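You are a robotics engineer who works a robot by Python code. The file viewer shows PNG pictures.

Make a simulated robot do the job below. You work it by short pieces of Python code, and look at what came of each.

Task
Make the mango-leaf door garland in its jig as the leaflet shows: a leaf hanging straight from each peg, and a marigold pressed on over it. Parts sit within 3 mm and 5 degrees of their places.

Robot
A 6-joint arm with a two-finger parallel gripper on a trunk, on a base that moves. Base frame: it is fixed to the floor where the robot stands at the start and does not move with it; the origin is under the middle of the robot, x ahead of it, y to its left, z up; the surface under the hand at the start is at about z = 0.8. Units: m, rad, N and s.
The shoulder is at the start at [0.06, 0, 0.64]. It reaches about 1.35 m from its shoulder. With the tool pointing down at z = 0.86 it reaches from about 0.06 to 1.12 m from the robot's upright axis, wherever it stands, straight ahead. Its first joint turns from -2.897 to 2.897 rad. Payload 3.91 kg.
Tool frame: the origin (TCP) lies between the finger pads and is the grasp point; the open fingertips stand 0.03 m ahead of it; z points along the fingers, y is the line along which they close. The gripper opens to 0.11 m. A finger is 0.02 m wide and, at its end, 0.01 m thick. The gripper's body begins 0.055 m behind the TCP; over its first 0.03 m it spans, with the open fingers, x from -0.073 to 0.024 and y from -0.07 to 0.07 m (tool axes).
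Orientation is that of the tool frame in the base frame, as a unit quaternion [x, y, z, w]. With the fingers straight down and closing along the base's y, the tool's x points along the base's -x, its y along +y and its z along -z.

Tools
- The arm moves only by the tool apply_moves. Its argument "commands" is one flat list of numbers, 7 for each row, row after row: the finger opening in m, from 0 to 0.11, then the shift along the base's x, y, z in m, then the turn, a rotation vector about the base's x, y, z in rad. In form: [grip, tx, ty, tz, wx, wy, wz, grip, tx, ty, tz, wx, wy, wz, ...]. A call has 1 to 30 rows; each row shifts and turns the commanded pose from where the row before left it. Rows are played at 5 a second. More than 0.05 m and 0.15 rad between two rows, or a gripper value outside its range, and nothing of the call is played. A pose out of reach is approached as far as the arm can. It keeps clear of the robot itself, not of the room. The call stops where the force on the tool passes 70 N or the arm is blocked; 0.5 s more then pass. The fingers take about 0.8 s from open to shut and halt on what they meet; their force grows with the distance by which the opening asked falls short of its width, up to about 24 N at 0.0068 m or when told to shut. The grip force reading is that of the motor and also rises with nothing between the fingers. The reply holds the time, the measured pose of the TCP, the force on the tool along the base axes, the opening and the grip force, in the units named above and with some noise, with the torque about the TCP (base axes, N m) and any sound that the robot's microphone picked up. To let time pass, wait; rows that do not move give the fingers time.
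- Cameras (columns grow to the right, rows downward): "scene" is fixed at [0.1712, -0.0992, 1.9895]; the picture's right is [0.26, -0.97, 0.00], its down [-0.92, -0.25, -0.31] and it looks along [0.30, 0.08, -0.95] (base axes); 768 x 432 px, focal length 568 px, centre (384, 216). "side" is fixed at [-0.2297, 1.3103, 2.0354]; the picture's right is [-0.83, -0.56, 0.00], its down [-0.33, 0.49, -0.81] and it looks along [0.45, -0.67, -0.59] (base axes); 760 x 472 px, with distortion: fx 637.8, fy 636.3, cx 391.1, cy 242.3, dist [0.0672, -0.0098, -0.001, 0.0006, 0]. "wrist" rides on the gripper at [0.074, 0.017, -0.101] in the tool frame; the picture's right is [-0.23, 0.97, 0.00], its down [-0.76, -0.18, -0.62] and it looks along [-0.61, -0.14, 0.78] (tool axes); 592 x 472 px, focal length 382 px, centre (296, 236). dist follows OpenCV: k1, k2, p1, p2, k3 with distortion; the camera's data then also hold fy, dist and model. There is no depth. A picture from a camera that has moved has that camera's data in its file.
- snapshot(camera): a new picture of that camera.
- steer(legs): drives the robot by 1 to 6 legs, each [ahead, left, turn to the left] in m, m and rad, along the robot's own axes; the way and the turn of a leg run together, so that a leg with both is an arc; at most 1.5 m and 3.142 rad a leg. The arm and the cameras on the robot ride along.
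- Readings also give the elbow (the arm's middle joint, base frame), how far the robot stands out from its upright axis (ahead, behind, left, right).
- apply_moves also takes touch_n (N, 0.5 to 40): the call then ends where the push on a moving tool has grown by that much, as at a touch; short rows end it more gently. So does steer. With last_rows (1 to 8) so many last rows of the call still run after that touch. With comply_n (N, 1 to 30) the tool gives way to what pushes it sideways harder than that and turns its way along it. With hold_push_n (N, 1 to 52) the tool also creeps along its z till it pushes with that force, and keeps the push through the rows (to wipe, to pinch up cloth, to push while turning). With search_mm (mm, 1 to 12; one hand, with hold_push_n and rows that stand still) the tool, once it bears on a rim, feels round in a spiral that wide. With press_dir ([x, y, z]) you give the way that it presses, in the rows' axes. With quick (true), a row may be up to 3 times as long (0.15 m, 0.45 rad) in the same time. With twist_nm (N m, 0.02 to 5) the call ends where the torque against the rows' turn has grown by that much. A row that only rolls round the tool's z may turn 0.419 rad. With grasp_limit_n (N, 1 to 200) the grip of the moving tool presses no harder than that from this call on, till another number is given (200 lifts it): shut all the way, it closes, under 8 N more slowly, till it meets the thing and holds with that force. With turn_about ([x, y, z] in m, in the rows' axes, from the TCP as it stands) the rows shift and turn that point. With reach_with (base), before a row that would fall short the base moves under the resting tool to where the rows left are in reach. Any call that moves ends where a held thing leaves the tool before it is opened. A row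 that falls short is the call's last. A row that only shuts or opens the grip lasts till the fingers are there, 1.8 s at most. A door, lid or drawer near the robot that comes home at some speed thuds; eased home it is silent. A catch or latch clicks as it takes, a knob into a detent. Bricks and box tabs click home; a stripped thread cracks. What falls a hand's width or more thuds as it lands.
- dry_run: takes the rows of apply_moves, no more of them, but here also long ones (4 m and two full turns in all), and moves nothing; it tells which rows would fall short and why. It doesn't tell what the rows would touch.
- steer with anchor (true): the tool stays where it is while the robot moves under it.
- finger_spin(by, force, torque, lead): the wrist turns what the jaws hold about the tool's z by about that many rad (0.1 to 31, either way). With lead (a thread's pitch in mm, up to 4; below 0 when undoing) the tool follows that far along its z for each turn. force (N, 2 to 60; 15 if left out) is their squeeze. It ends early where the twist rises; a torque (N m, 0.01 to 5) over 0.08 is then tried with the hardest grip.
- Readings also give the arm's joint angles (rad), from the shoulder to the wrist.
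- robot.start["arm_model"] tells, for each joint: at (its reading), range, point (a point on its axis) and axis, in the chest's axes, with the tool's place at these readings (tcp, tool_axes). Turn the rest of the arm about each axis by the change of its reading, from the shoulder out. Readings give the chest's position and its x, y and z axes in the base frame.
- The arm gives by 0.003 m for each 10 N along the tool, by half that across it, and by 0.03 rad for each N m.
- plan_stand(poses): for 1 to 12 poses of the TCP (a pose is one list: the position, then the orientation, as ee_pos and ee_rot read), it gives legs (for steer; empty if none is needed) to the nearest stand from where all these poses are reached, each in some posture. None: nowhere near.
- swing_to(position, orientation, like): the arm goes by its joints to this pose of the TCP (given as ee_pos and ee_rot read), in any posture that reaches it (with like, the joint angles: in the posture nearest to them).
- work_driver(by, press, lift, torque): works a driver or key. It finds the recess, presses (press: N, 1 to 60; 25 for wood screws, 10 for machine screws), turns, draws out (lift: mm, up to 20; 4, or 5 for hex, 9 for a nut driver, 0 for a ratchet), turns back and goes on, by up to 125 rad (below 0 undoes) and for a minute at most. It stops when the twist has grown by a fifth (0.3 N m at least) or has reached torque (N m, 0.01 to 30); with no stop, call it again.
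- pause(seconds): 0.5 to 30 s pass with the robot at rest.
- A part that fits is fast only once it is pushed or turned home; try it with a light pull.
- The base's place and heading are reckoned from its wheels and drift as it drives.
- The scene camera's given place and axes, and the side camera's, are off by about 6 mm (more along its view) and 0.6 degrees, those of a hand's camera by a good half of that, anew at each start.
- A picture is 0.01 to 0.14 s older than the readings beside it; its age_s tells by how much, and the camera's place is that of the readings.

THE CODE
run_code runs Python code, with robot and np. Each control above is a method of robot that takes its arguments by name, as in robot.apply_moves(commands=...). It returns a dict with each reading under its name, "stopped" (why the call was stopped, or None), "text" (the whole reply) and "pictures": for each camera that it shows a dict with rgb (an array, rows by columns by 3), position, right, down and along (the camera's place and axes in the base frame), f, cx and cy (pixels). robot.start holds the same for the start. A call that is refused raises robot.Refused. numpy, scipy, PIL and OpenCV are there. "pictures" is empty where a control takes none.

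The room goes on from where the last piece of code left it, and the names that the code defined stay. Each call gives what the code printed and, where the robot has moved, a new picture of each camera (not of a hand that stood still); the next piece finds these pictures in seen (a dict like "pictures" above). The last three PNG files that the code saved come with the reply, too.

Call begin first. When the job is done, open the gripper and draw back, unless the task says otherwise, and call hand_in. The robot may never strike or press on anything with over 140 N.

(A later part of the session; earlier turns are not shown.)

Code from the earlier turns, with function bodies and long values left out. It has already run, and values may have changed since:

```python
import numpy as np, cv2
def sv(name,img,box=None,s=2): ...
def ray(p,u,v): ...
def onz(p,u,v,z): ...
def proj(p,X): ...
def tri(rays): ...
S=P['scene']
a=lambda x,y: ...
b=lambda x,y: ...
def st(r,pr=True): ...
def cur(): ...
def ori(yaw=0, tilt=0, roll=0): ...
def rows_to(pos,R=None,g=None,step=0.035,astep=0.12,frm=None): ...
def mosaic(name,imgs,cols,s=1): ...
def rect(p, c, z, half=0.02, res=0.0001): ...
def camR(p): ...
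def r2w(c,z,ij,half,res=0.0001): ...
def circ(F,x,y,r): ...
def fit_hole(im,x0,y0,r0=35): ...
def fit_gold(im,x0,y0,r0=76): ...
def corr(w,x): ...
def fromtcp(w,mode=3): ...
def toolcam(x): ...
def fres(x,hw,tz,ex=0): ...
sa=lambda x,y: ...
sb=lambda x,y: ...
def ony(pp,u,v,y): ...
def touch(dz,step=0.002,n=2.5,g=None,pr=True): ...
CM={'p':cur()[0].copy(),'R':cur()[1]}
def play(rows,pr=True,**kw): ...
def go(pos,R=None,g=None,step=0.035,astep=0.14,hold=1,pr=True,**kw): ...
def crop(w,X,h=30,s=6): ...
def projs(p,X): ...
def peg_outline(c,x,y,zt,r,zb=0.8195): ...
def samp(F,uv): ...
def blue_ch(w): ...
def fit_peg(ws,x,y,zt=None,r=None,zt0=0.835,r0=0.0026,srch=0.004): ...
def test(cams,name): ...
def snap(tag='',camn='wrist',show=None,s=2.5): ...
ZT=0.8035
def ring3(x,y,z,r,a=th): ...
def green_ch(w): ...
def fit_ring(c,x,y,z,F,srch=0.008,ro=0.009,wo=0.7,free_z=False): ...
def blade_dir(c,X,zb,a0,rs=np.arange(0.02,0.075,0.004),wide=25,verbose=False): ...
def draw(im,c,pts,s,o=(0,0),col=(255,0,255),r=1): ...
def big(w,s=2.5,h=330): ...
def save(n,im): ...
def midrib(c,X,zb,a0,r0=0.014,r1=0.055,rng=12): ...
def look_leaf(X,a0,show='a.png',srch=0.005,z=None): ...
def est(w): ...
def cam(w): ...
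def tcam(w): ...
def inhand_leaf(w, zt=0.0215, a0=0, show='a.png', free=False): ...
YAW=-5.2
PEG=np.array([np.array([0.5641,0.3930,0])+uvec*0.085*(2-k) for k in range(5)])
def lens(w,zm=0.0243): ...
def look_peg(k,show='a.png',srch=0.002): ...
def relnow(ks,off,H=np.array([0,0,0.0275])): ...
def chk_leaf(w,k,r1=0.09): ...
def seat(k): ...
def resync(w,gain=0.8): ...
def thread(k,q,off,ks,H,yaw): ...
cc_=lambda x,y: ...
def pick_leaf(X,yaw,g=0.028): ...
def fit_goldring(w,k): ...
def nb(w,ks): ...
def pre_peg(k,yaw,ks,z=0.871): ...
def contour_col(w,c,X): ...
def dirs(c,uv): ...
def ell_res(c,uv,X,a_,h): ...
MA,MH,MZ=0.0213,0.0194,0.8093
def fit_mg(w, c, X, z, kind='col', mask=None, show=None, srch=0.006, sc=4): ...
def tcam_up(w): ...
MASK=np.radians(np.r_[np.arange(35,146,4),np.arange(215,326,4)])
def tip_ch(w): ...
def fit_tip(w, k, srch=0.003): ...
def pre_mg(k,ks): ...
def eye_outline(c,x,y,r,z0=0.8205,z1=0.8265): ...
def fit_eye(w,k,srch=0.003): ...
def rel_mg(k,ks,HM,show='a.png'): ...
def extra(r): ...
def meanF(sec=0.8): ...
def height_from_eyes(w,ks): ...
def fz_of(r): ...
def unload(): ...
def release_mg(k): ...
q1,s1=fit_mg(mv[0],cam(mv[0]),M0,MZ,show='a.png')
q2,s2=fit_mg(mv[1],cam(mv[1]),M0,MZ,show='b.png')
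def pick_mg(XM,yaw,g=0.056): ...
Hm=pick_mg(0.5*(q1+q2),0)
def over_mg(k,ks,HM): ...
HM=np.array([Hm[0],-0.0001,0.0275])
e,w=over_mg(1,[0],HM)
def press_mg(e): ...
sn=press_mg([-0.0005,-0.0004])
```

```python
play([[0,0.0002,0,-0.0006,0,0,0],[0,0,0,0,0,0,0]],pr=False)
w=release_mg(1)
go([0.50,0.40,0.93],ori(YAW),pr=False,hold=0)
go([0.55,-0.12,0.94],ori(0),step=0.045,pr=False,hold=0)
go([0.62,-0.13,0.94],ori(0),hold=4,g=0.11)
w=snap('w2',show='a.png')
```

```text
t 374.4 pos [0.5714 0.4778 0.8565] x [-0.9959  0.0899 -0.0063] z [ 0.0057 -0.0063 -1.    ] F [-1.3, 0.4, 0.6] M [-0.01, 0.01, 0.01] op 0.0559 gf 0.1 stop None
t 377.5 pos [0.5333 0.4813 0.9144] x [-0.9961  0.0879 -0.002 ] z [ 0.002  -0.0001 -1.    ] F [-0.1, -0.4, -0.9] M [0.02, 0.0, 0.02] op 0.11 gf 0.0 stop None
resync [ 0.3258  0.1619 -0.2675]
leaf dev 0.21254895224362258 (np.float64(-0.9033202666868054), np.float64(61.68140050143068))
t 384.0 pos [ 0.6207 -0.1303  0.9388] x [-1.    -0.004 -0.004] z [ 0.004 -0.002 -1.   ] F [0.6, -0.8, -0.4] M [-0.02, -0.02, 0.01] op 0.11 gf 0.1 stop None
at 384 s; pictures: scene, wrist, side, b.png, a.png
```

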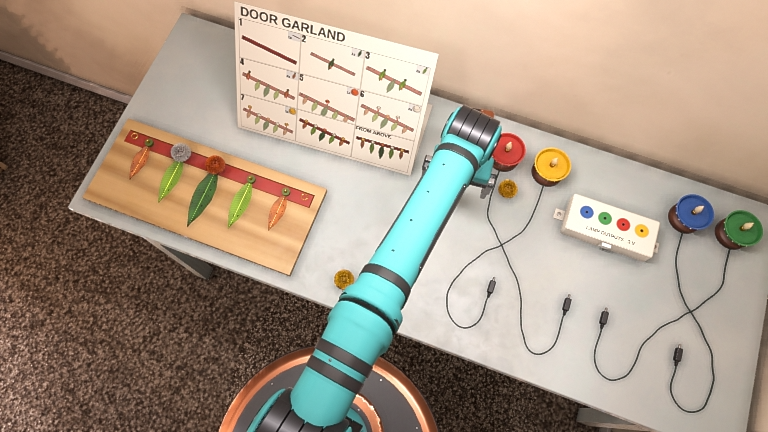

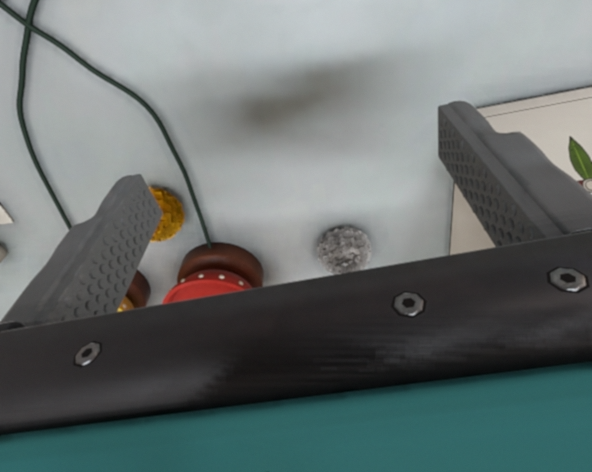

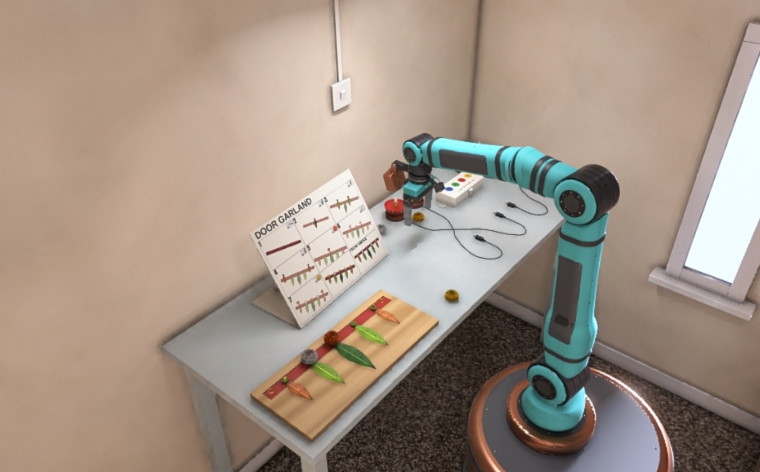

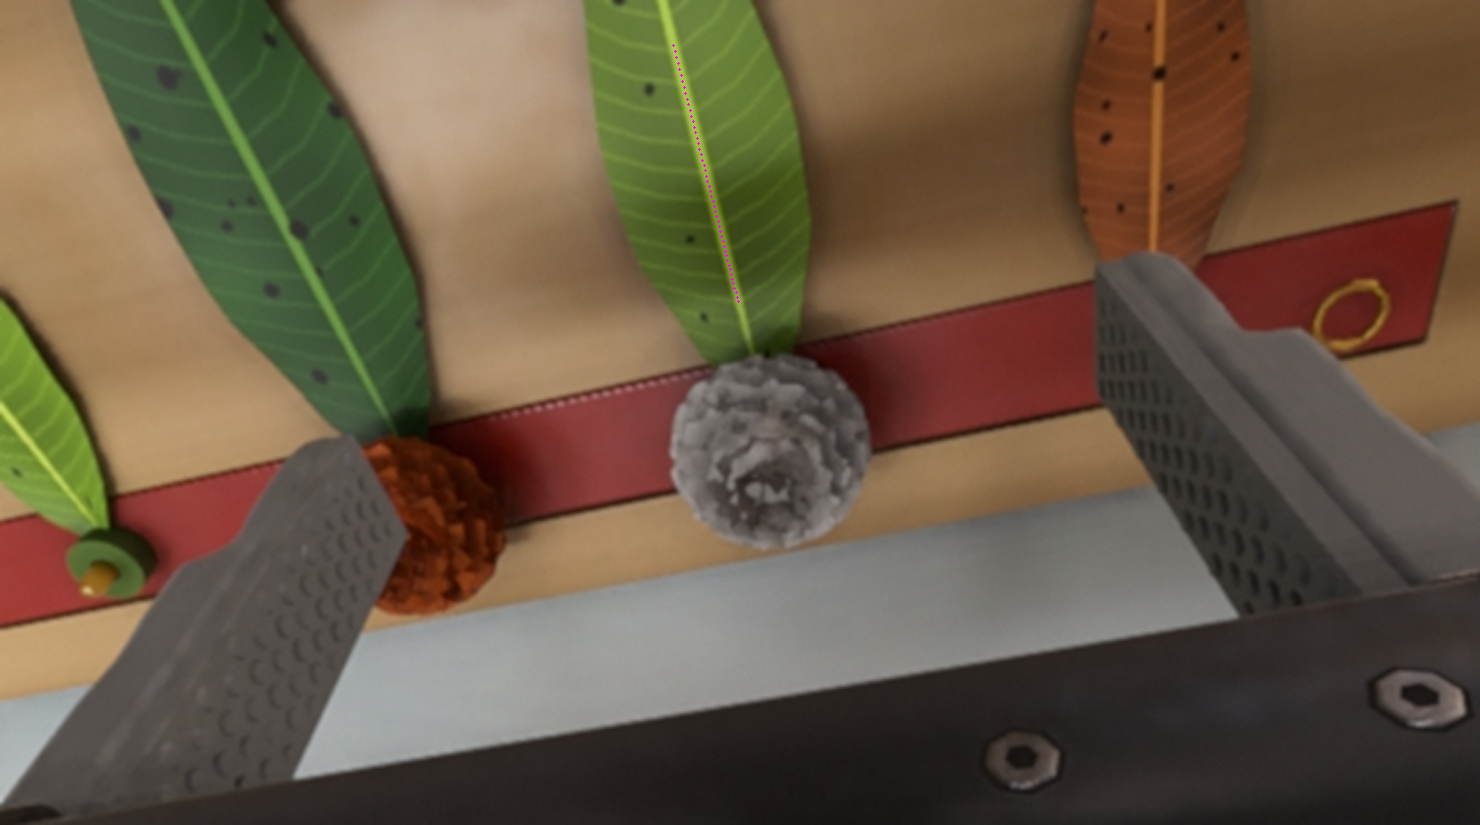

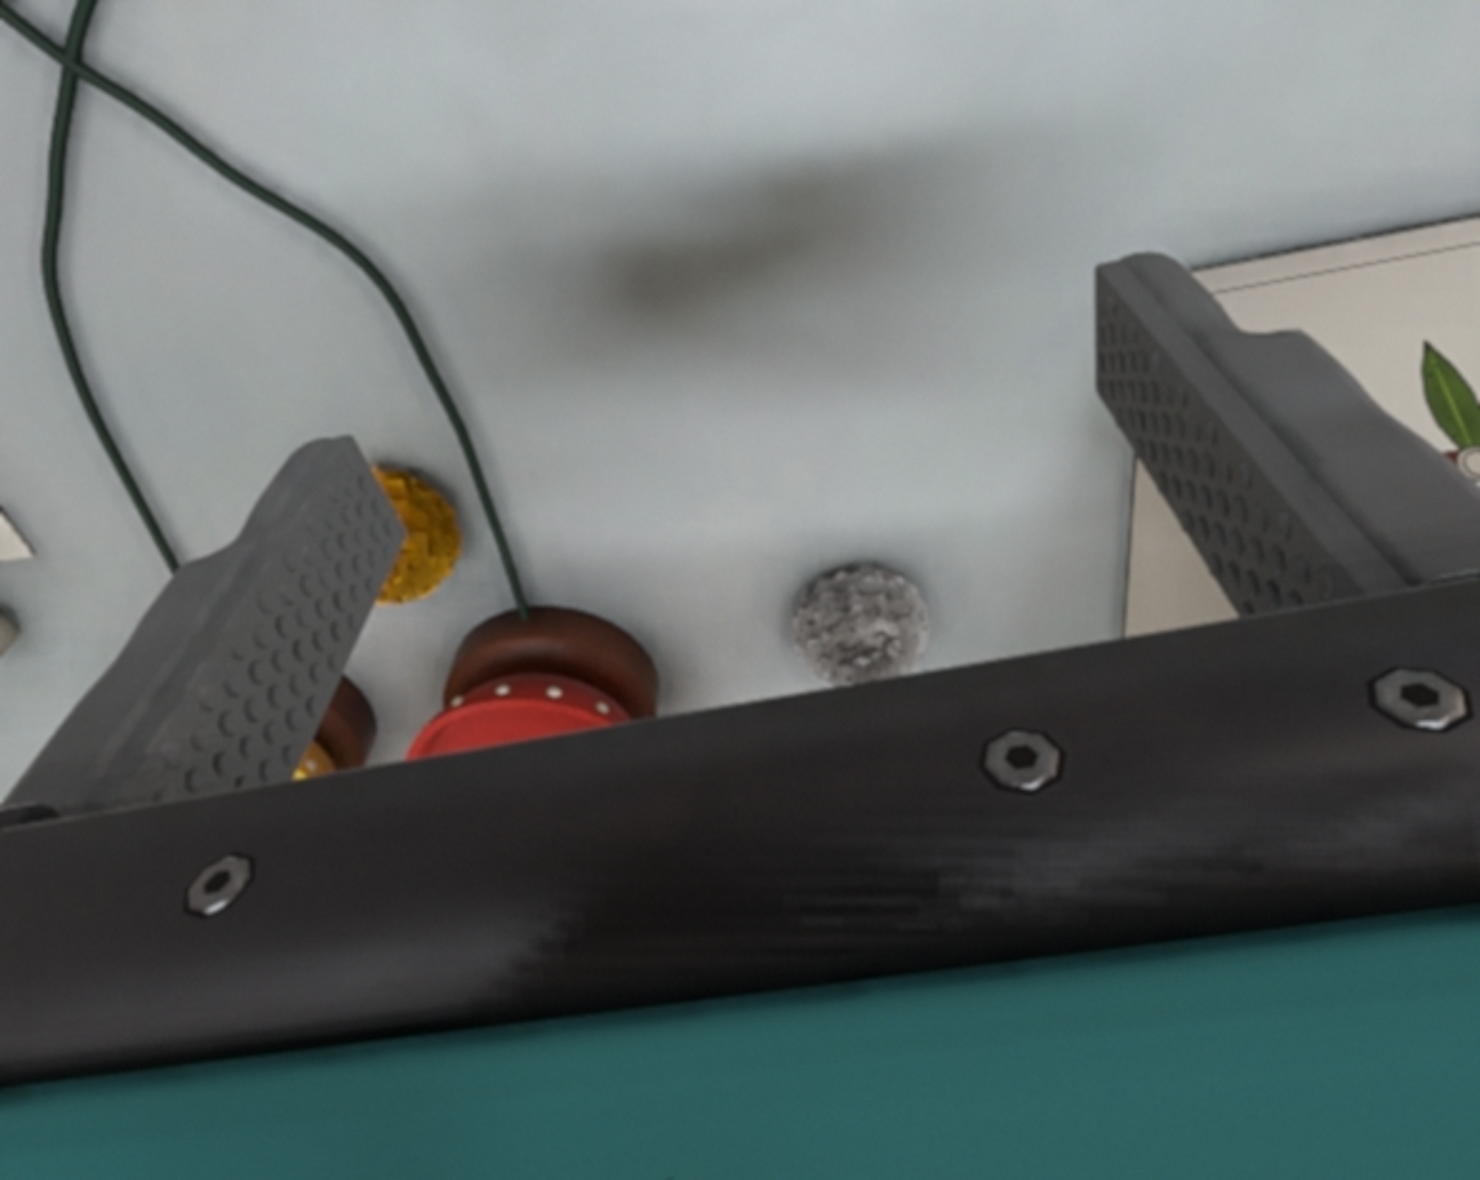

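```python
c=cam(w)
XW=onz(c,861/2.5,624/2.5,MZ); print('white',XW)
print('leaflet base edge',onz(c,1135/2.5,460/2.5,ZT),onz(c,1126/2.5,635/2.5,ZT))
print('lamp base',onz(c,527/2.5,615/2.5,ZT+0.005),onz(c,657/2.5,685/2.5,ZT+0.01))
for u in [(185,13),(440,97),(600,150),(767,205)]: print('table far edge',onz(S,*u,0.803))
print('check ring',onz(S,*b(192,404),0.809),'true 0.5405 0.0648')
sv('a.png',seen['scene']['rgb'],(400,60,620,220),5)
```

```text
white [ 0.759  -0.1184  0.8093]
leaflet base edge [ 0.7199 -0.0319  0.8035] [ 0.7894 -0.033   0.8035]
lamp base [ 0.7312 -0.2222  0.8085] [ 0.7664 -0.1887  0.8135]
table far edge [0.9356 0.6231 0.803 ]
table far edge [ 0.8712 -0.0466  0.803 ]
table far edge [ 0.8334 -0.432   0.803 ]
table far edge [ 0.7972 -0.8087  0.803 ]
check ring [0.5329 0.0651 0.809 ] true 0.5405 0.0648
at 384 s; pictures: a.png
```

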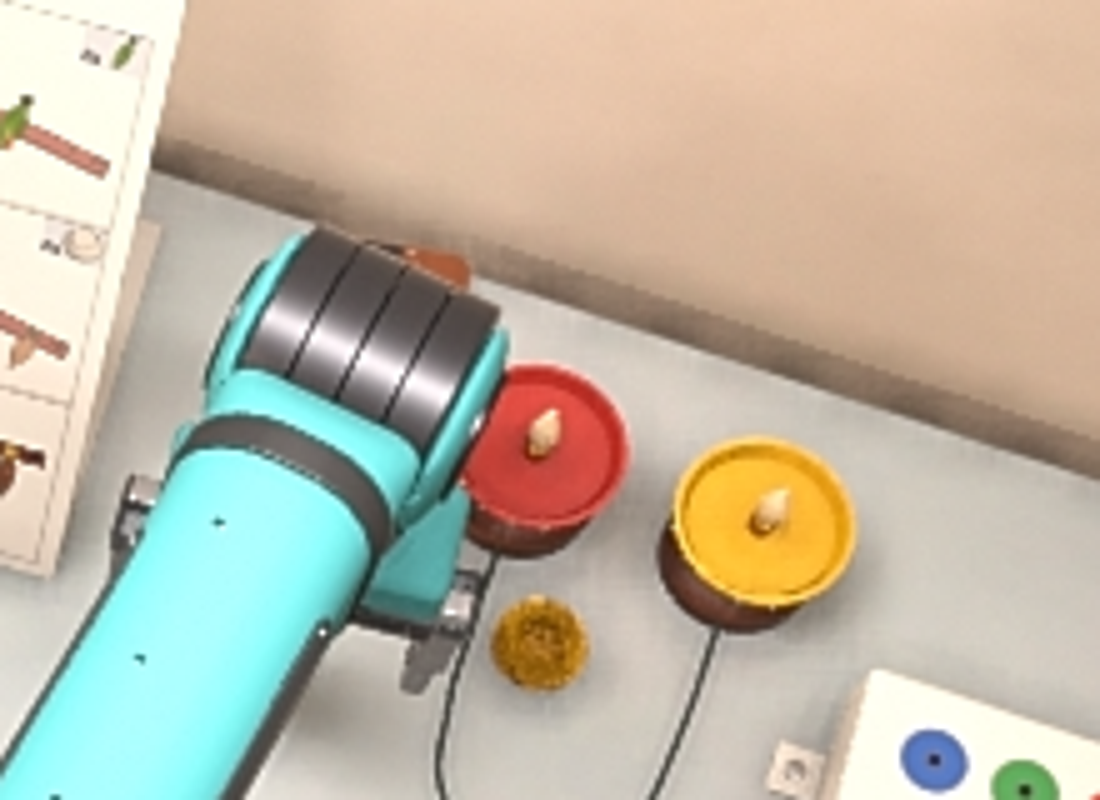

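```python
go([0.56,-0.14,0.94],ori(0),g=0.056,pr=False,hold=0)
go([0.56,-0.14,0.94],ori(-90),pr=False,hold=0)
r=go([0.58,-0.13,0.94],ori(-172)); print(r['joint angles'])
go([0.68,-0.122,0.92],ori(-172),pr=False)
r=go([0.757,-0.119,0.90],ori(-172),step=0.005,touch_n=5,hold=3); print(r['joint angles'])
w=snap('mg'); resync(w,0.4); w=snap('mg')
q,sc=fit_mg(w,cam(w),XW,MZ,show='a.png'); print(q,sc)
```

```text
t 391.6 pos [ 0.5788 -0.1303  0.9397] x [ 0.9899  0.1417 -0.0061] z [-0.0058 -0.0024 -1.    ] F [0.2, 0.2, 0.3] M [-0.01, 0.02, -0.02] op 0.0557 gf 0.0 stop None
[0.244, -0.093, 0.0, 1.909, -0.002, 1.325, 2.756]
t 396.9 pos [ 0.7565 -0.1172  0.8977] x [ 0.9899  0.1417 -0.006 ] z [-0.006  -0.0004 -1.    ] F [-0.2, 0.1, -0.3] M [0.0, -0.01, 0.01] op 0.0557 gf 0.0 stop None
[0.168, 0.201, 0.0, 1.648, -0.002, 1.293, 2.834]
resync [-0.0398  1.3095 -2.5248]
[ 0.759  -0.1193  0.8093] 0.03113351696460235
at 397 s; pictures: scene, wrist, side, a.png
```

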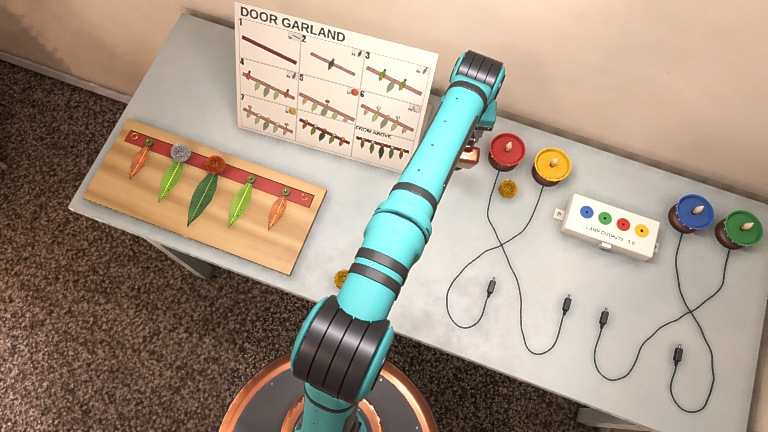

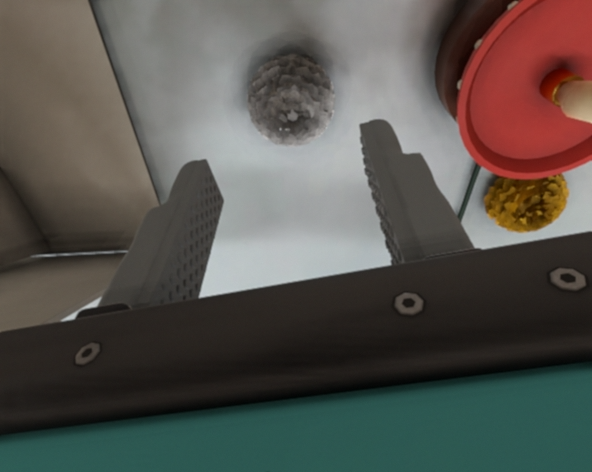

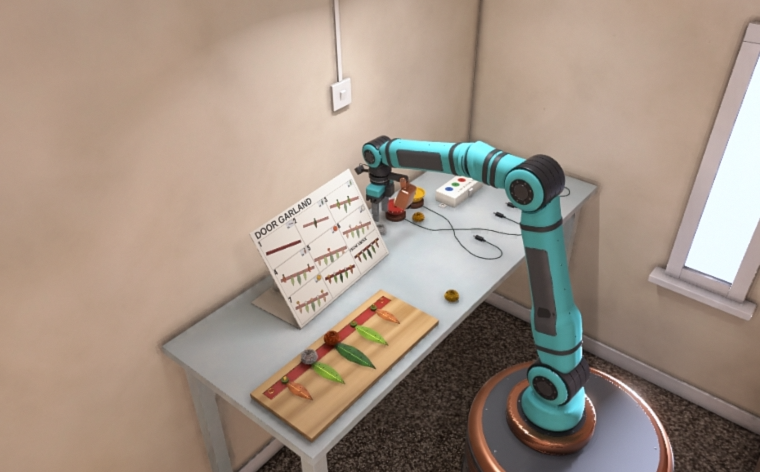

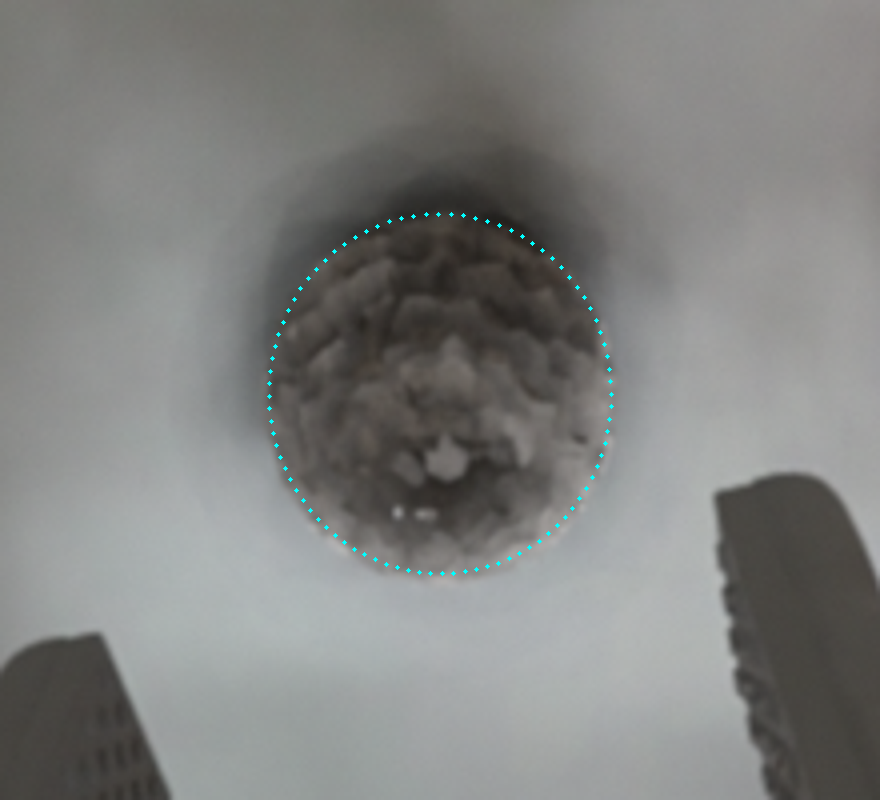

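```python
print('rim',onz(cam(w),458,110,0.86),onz(cam(w),458,110,0.85))
Hm=pick_mg(q,-172,0.054)
```

```text
rim [ 0.7679 -0.1832  0.86  ] [ 0.7637 -0.1872  0.85  ]
t 400.1 pos [ 0.7597 -0.1191  0.8643] x [ 0.9899  0.1417 -0.006 ] z [-0.006  -0.0004 -1.    ] F [0.4, 0.0, 0.3] M [-0.01, 0.0, -0.02] op 0.054 gf 0.1 stop None
resync [ 1.9674 -0.2208 -0.9099]
hover fit [ 0.7594 -0.1195  0.8093] 0.033593611360234685
t 401.9 pos [ 0.7581 -0.1187  0.8347] x [ 0.9899  0.1417 -0.006 ] z [-0.006  -0.0004 -1.    ] F [0.2, -0.5, -0.2] M [-0.02, 0.04, 0.02] op 0.054 gf 0.0 stop None
t 404.3 pos [ 0.7583 -0.1187  0.8284] x [ 0.9899  0.1417 -0.004 ] z [-0.004  -0.0003 -1.    ] F [0.3, 0.1, 1.5] M [0.0, -0.06, 0.01] op 0.054 gf 0.1 stop stopped in row 9: the force on the tool changed by as much as was asked; the commanded pose now lies on the row's line, as far along as the tool got
tool open (array([-0.0003,  0.0011, -0.0215]), np.float64(0.04111016054573956))
t 406.2 pos [ 0.7578 -0.1192  0.8308] x [ 0.9902  0.1396 -0.0078] z [-0.0081  0.0014 -1.    ] F [-0.3, 0.2, 0.9] M [0.0, 0.01, 0.02] op 0.0407 gf 16.8 stop None
t 408.1 pos [ 0.7589 -0.1199  0.8919] x [ 0.9902  0.1396 -0.0078] z [-0.0081  0.0014 -1.    ] F [-0.4, -1.0, -0.2] M [0.01, 0.01, 0.02] op 0.0407 gf 16.5 stop None
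held [-0.0003  0.0002 -0.0215] 0.07567895746965288
at 408 s; pictures: scene, wrist, side, a.png, b.png
```

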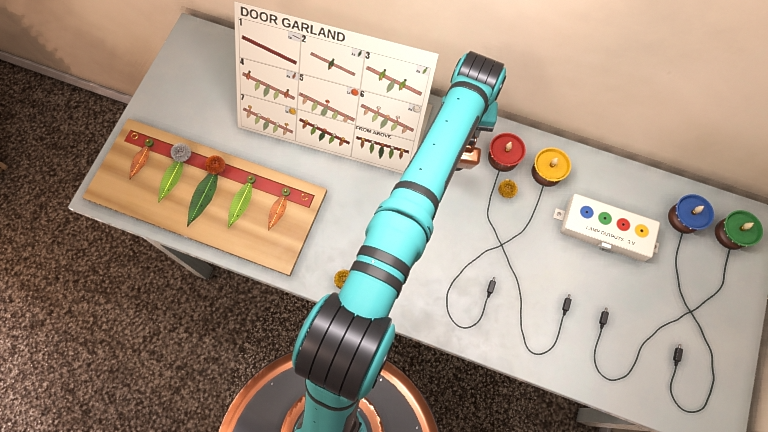

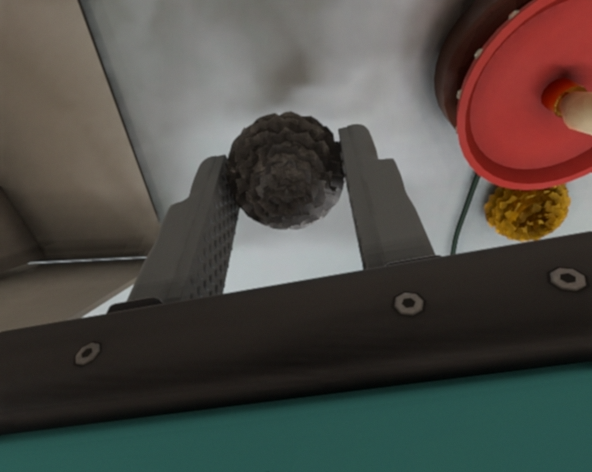

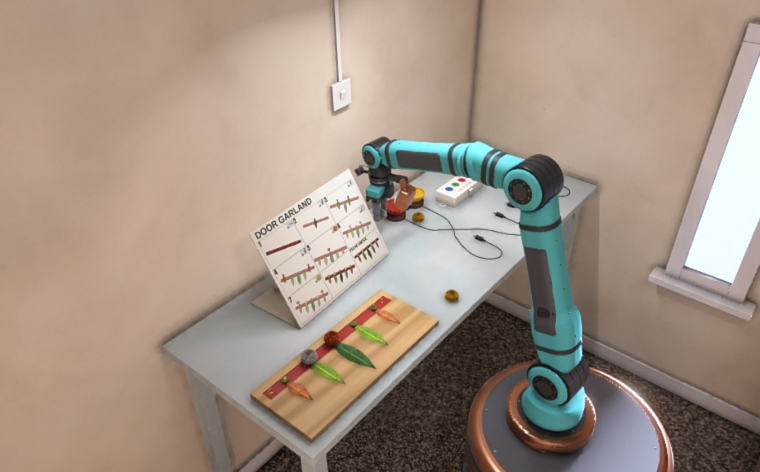

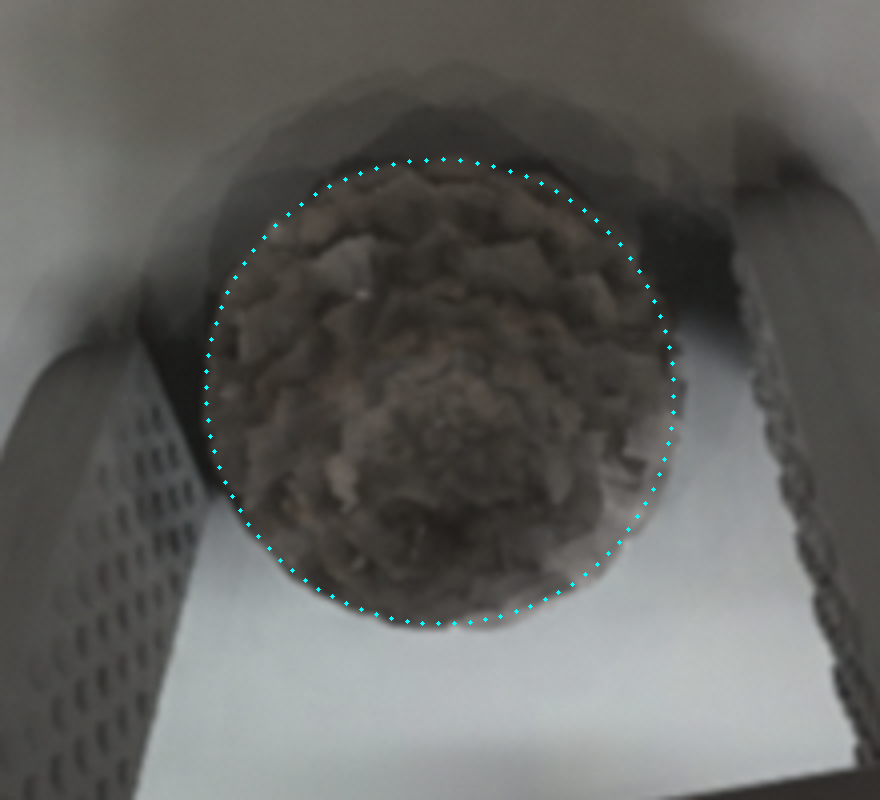

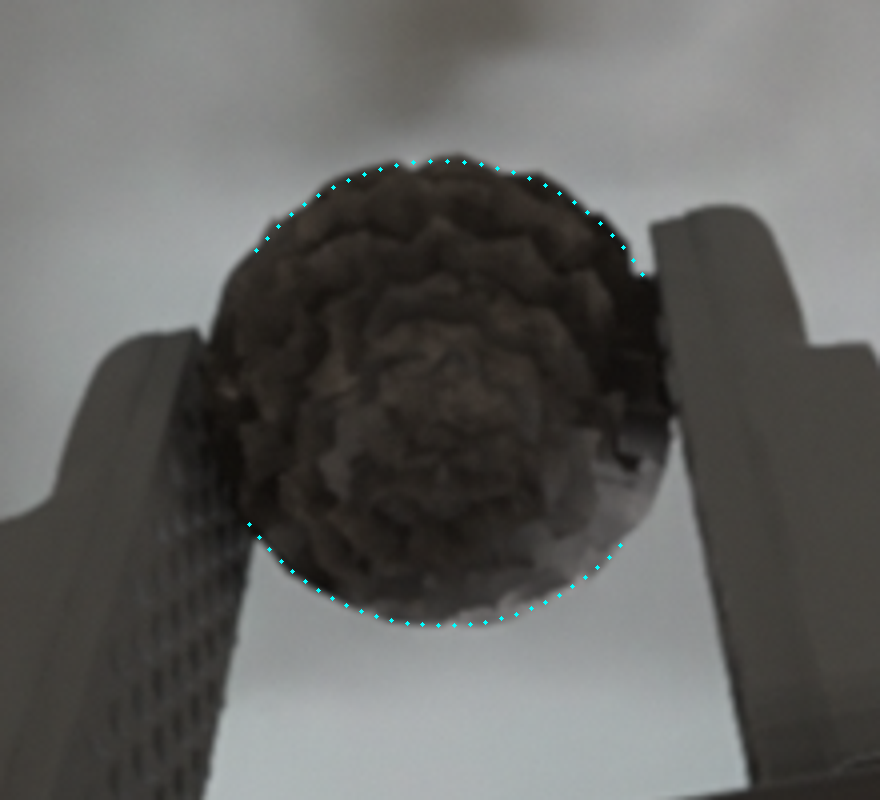

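```python
go([0.72,-0.122,0.92],pr=False,step=0.015,hold=0)
go([0.56,-0.135,0.93],pr=False,step=0.03,hold=0)
go([0.54,-0.135,0.93],ori(-90),pr=False,hold=0,astep=0.12)
go([0.52,-0.10,0.93],ori(YAW),pr=False,hold=0,astep=0.12)
go([0.54,0.25,0.91],ori(YAW),pr=False,hold=0)
HM=np.array([Hm[0]+0.0001,-0.0001,0.0275])
e,w=over_mg(3,[4],HM)
d2=(fit_mg(w,cam(w),PEG[2],MZ+0.024,show='b.png',srch=0.003)[0]-PEG[2])[:2]; print('orange ref',d2*1e3)
```

```text
t 423.7 pos [0.5562 0.3075 0.8704] x [-0.9961  0.0879 -0.0081] z [ 0.0079 -0.0024 -1.    ] F [-1.1, -0.4, 0.1] M [-0.02, 0.03, 0.02] op 0.0407 gf 16.2 stop None
resync [-1.5468 -0.76    1.8579]
  eye 4 [-1.6764  1.4092] 57.2
peg - socket (mm) [-0.7603  1.5595]
  eye 4 [-1.0487  1.077 ] 53.3
peg - socket (mm) [-0.3008 -0.1024]
orange ref [0.7199 1.6137]
at 425 s; pictures: scene, wrist, side, a.png, b.png
```

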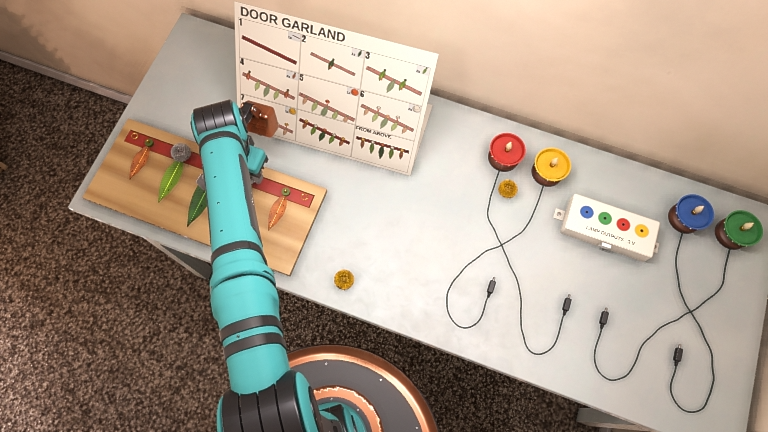

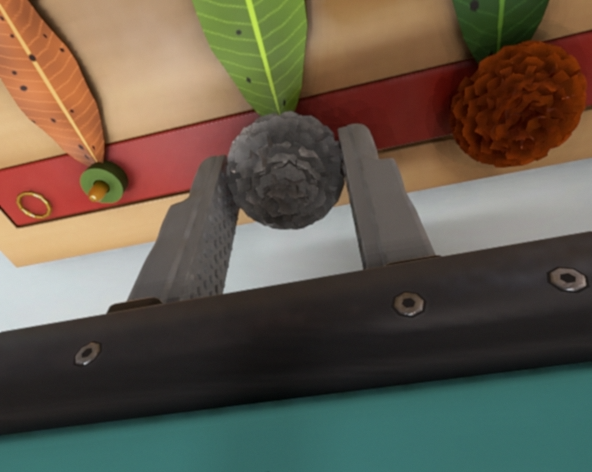

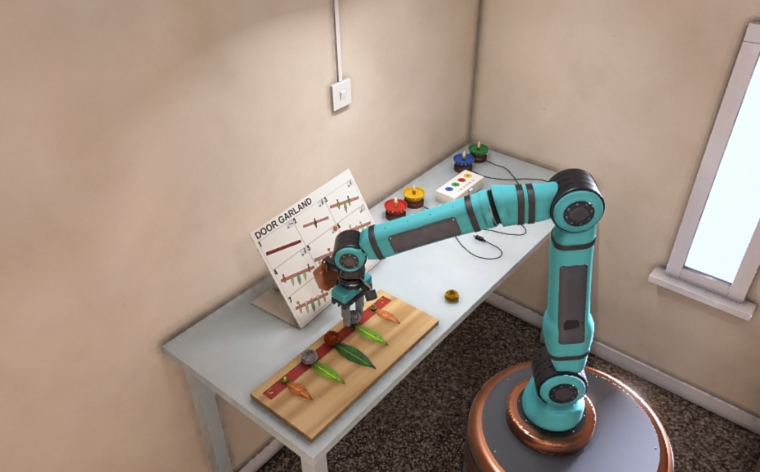

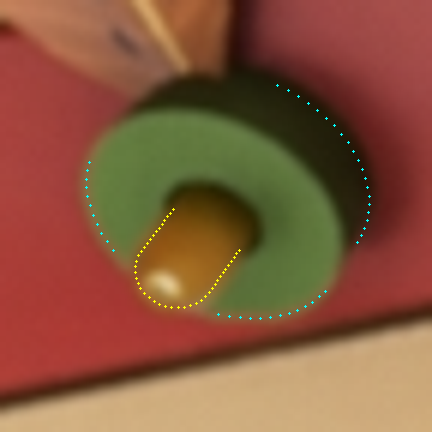

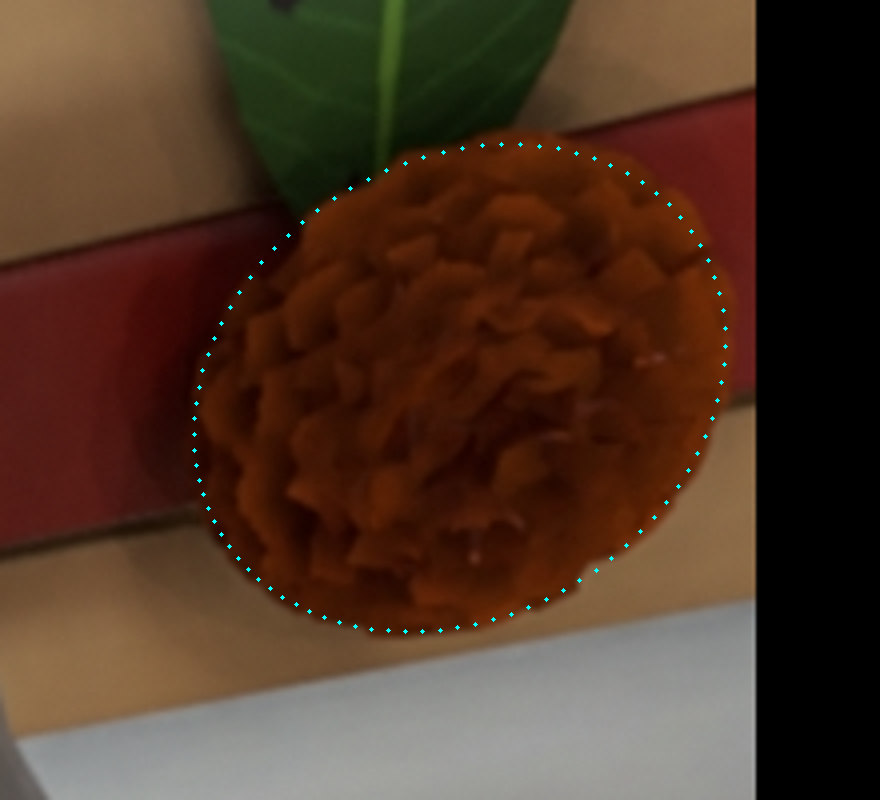

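```python
sn=press_mg([0.0001,0.0001]); print(sn)
if sn:
    w=release_mg(3)
```

```text
t 430.2 pos [0.5548 0.3099 0.8562] x [-0.9957  0.0919 -0.0084] z [ 0.0076 -0.0084 -0.9999] F [1.3, -2.1, -1.2] M [-0.16, -0.03, -0.03] op 0.0407 gf 16.9 stop stopped in row 22: the force on the tool changed by as much as was asked; the commanded pose now lies on the row's line, as far along as the tool got
['heard: snap', "stopped in row 22: the force on the tool changed by as much as was asked; the commanded pose now lies on the row's line, as far along as the tool got"]
t 432.3 pos [0.5549 0.31   0.8561] x [-0.9957  0.0919 -0.0085] z [ 0.0075 -0.0104 -0.9999] F [0.8, -2.9, 1.4] M [-0.07, 0.02, 0.01] op 0.0407 gf 16.7 stop stopped in row 8: the force on the tool changed by as much as was asked; the commanded pose now lies on the row's line, as far along as the tool got
["stopped in row 8: the force on the tool changed by as much as was asked; the commanded pose now lies on the row's line, as far along as the tool got"]
   z 0.8561 ['mean force: [1.05, -2.43, 1.29]']
True
t 434.2 pos [0.5545 0.3095 0.8557] x [-0.996   0.0899 -0.0003] z [-0.0003 -0.006  -1.    ] F [-0.9, 0.3, 0.2] M [-0.01, -0.03, -0.01] op 0.0558 gf 0.0 stop None
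t 437.6 pos [0.5165 0.311  0.9161] x [-0.9961  0.0879 -0.004 ] z [ 0.004  -0.0002 -1.    ] F [-0.4, -0.2, -0.3] M [-0.02, 0.05, 0.0] op 0.11 gf 0.1 stop None
resync [-0.1568 -1.1284  0.5738]
leaf dev -0.17495059359953302 (np.float64(-0.6394961910129282), np.float64(64.71179316536308))
at 438 s; pictures: scene, wrist, side, a.png, b.png
```

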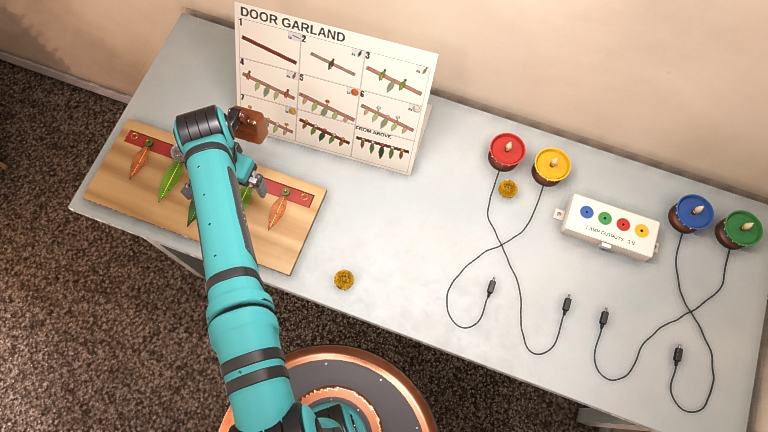

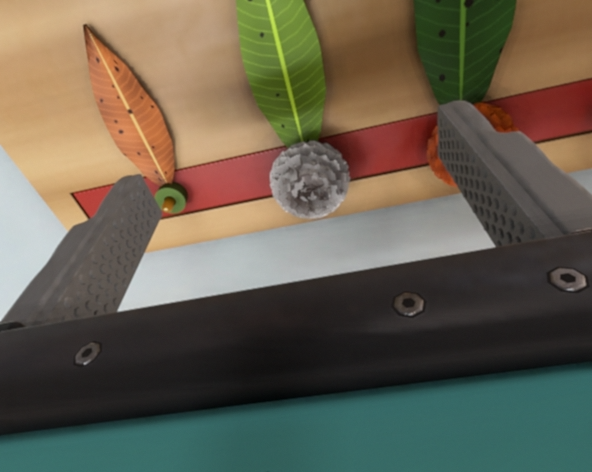

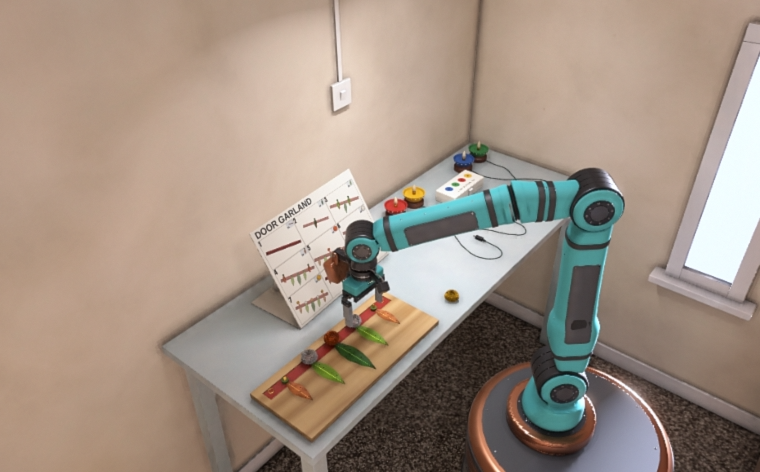

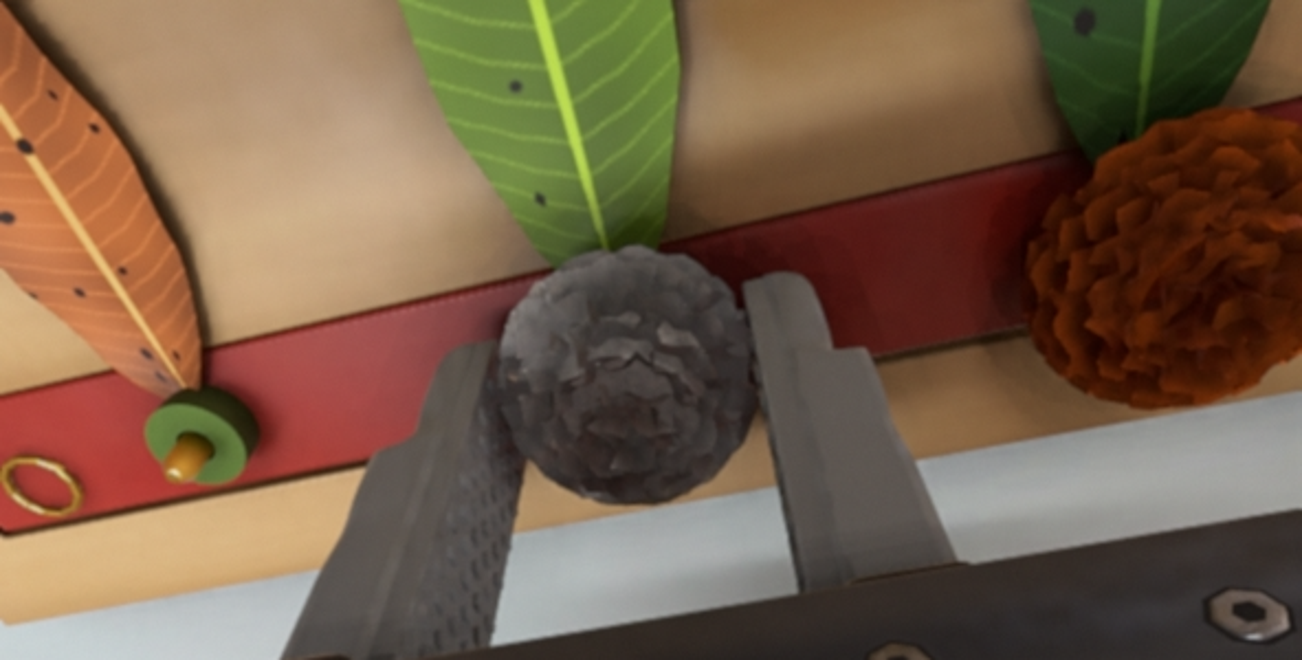

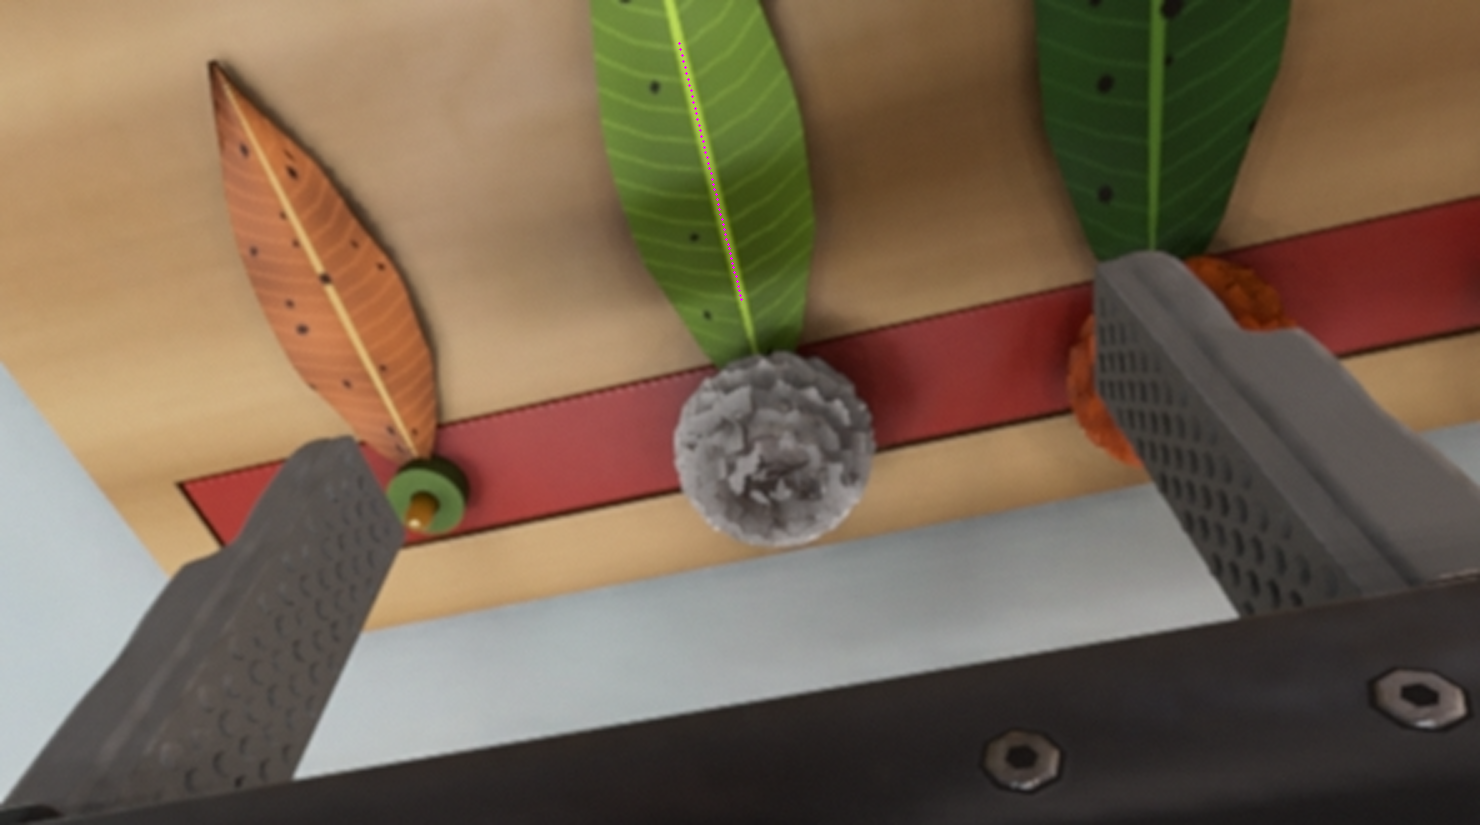

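```python
go([0.45,0.2,0.92],ori(YAW),pr=False,hold=0,g=0.056)
go([0.40,0.047,0.895],ori(YAW),hold=4)
w=snap('mg'); resync(w,0.4); w=snap('mg')
q,sc=fit_mg(w,cam(w),[0.395,0.047],MZ,show='c.png',srch=0.01); print(q,sc)
assert sc>0.3
Hm=pick_mg(q,YAW)
```

```text
t 441.7 pos [0.4002 0.0474 0.8963] x [-0.9958  0.0919 -0.0021] z [ 0.0019 -0.0021 -1.    ] F [0.6, 0.2, 0.0] M [-0.01, 0.01, -0.03] op 0.0565 gf 0.0 stop None
resync [0.2046 0.3423 1.4333]
[0.395  0.0459 0.8093] 0.5314741178830164
t 443.9 pos [0.3949 0.0461 0.8665] x [-0.9958  0.0919 -0.0021] z [ 0.0019 -0.0021 -1.    ] F [-0.5, 0.0, 0.3] M [0.01, 0.04, -0.02] op 0.0565 gf 0.0 stop None
resync [-0.1413 -0.1607  0.611 ]
hover fit [0.3957 0.0469 0.8093] 0.589068320813242
t 445.8 pos [0.3961 0.0462 0.8342] x [-0.9958  0.0919 -0.0021] z [ 0.0019 -0.0021 -1.    ] F [1.2, 0.4, -0.2] M [0.0, -0.01, 0.01] op 0.0565 gf 0.0 stop None
t 448.4 pos [0.3941 0.0455 0.8301] x [-0.9958  0.0919 -0.0021] z [ 0.0019 -0.0021 -1.    ] F [0.3, -0.5, -0.3] M [-0.02, -0.02, 0.01] op 0.0565 gf 0.2 stop stopped in row 10: the force on the tool changed by as much as was asked; the commanded pose now lies on the row's line, as far along as the tool got
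tool open (array([-0.0002,  0.0001, -0.0215]), np.float64(0.6125319918058281))
t 450.2 pos [0.3951 0.0471 0.8322] x [-0.9959  0.0899 -0.0041] z [ 0.0039 -0.0022 -1.    ] F [-0.6, 0.2, -0.8] M [-0.01, 0.07, 0.0] op 0.0406 gf 16.4 stop None
t 452.3 pos [0.3958 0.0467 0.892 ] x [-0.9959  0.0899 -0.0041] z [ 0.0039 -0.0022 -1.    ] F [-0.1, -0.1, 0.2] M [0.01, 0.01, 0.02] op 0.0406 gf 16.3 stop None
held [ 0.0001  0.     -0.0215] 0.6585031983941556
at 452 s; pictures: scene, wrist, side, c.png, a.png, b.png
```

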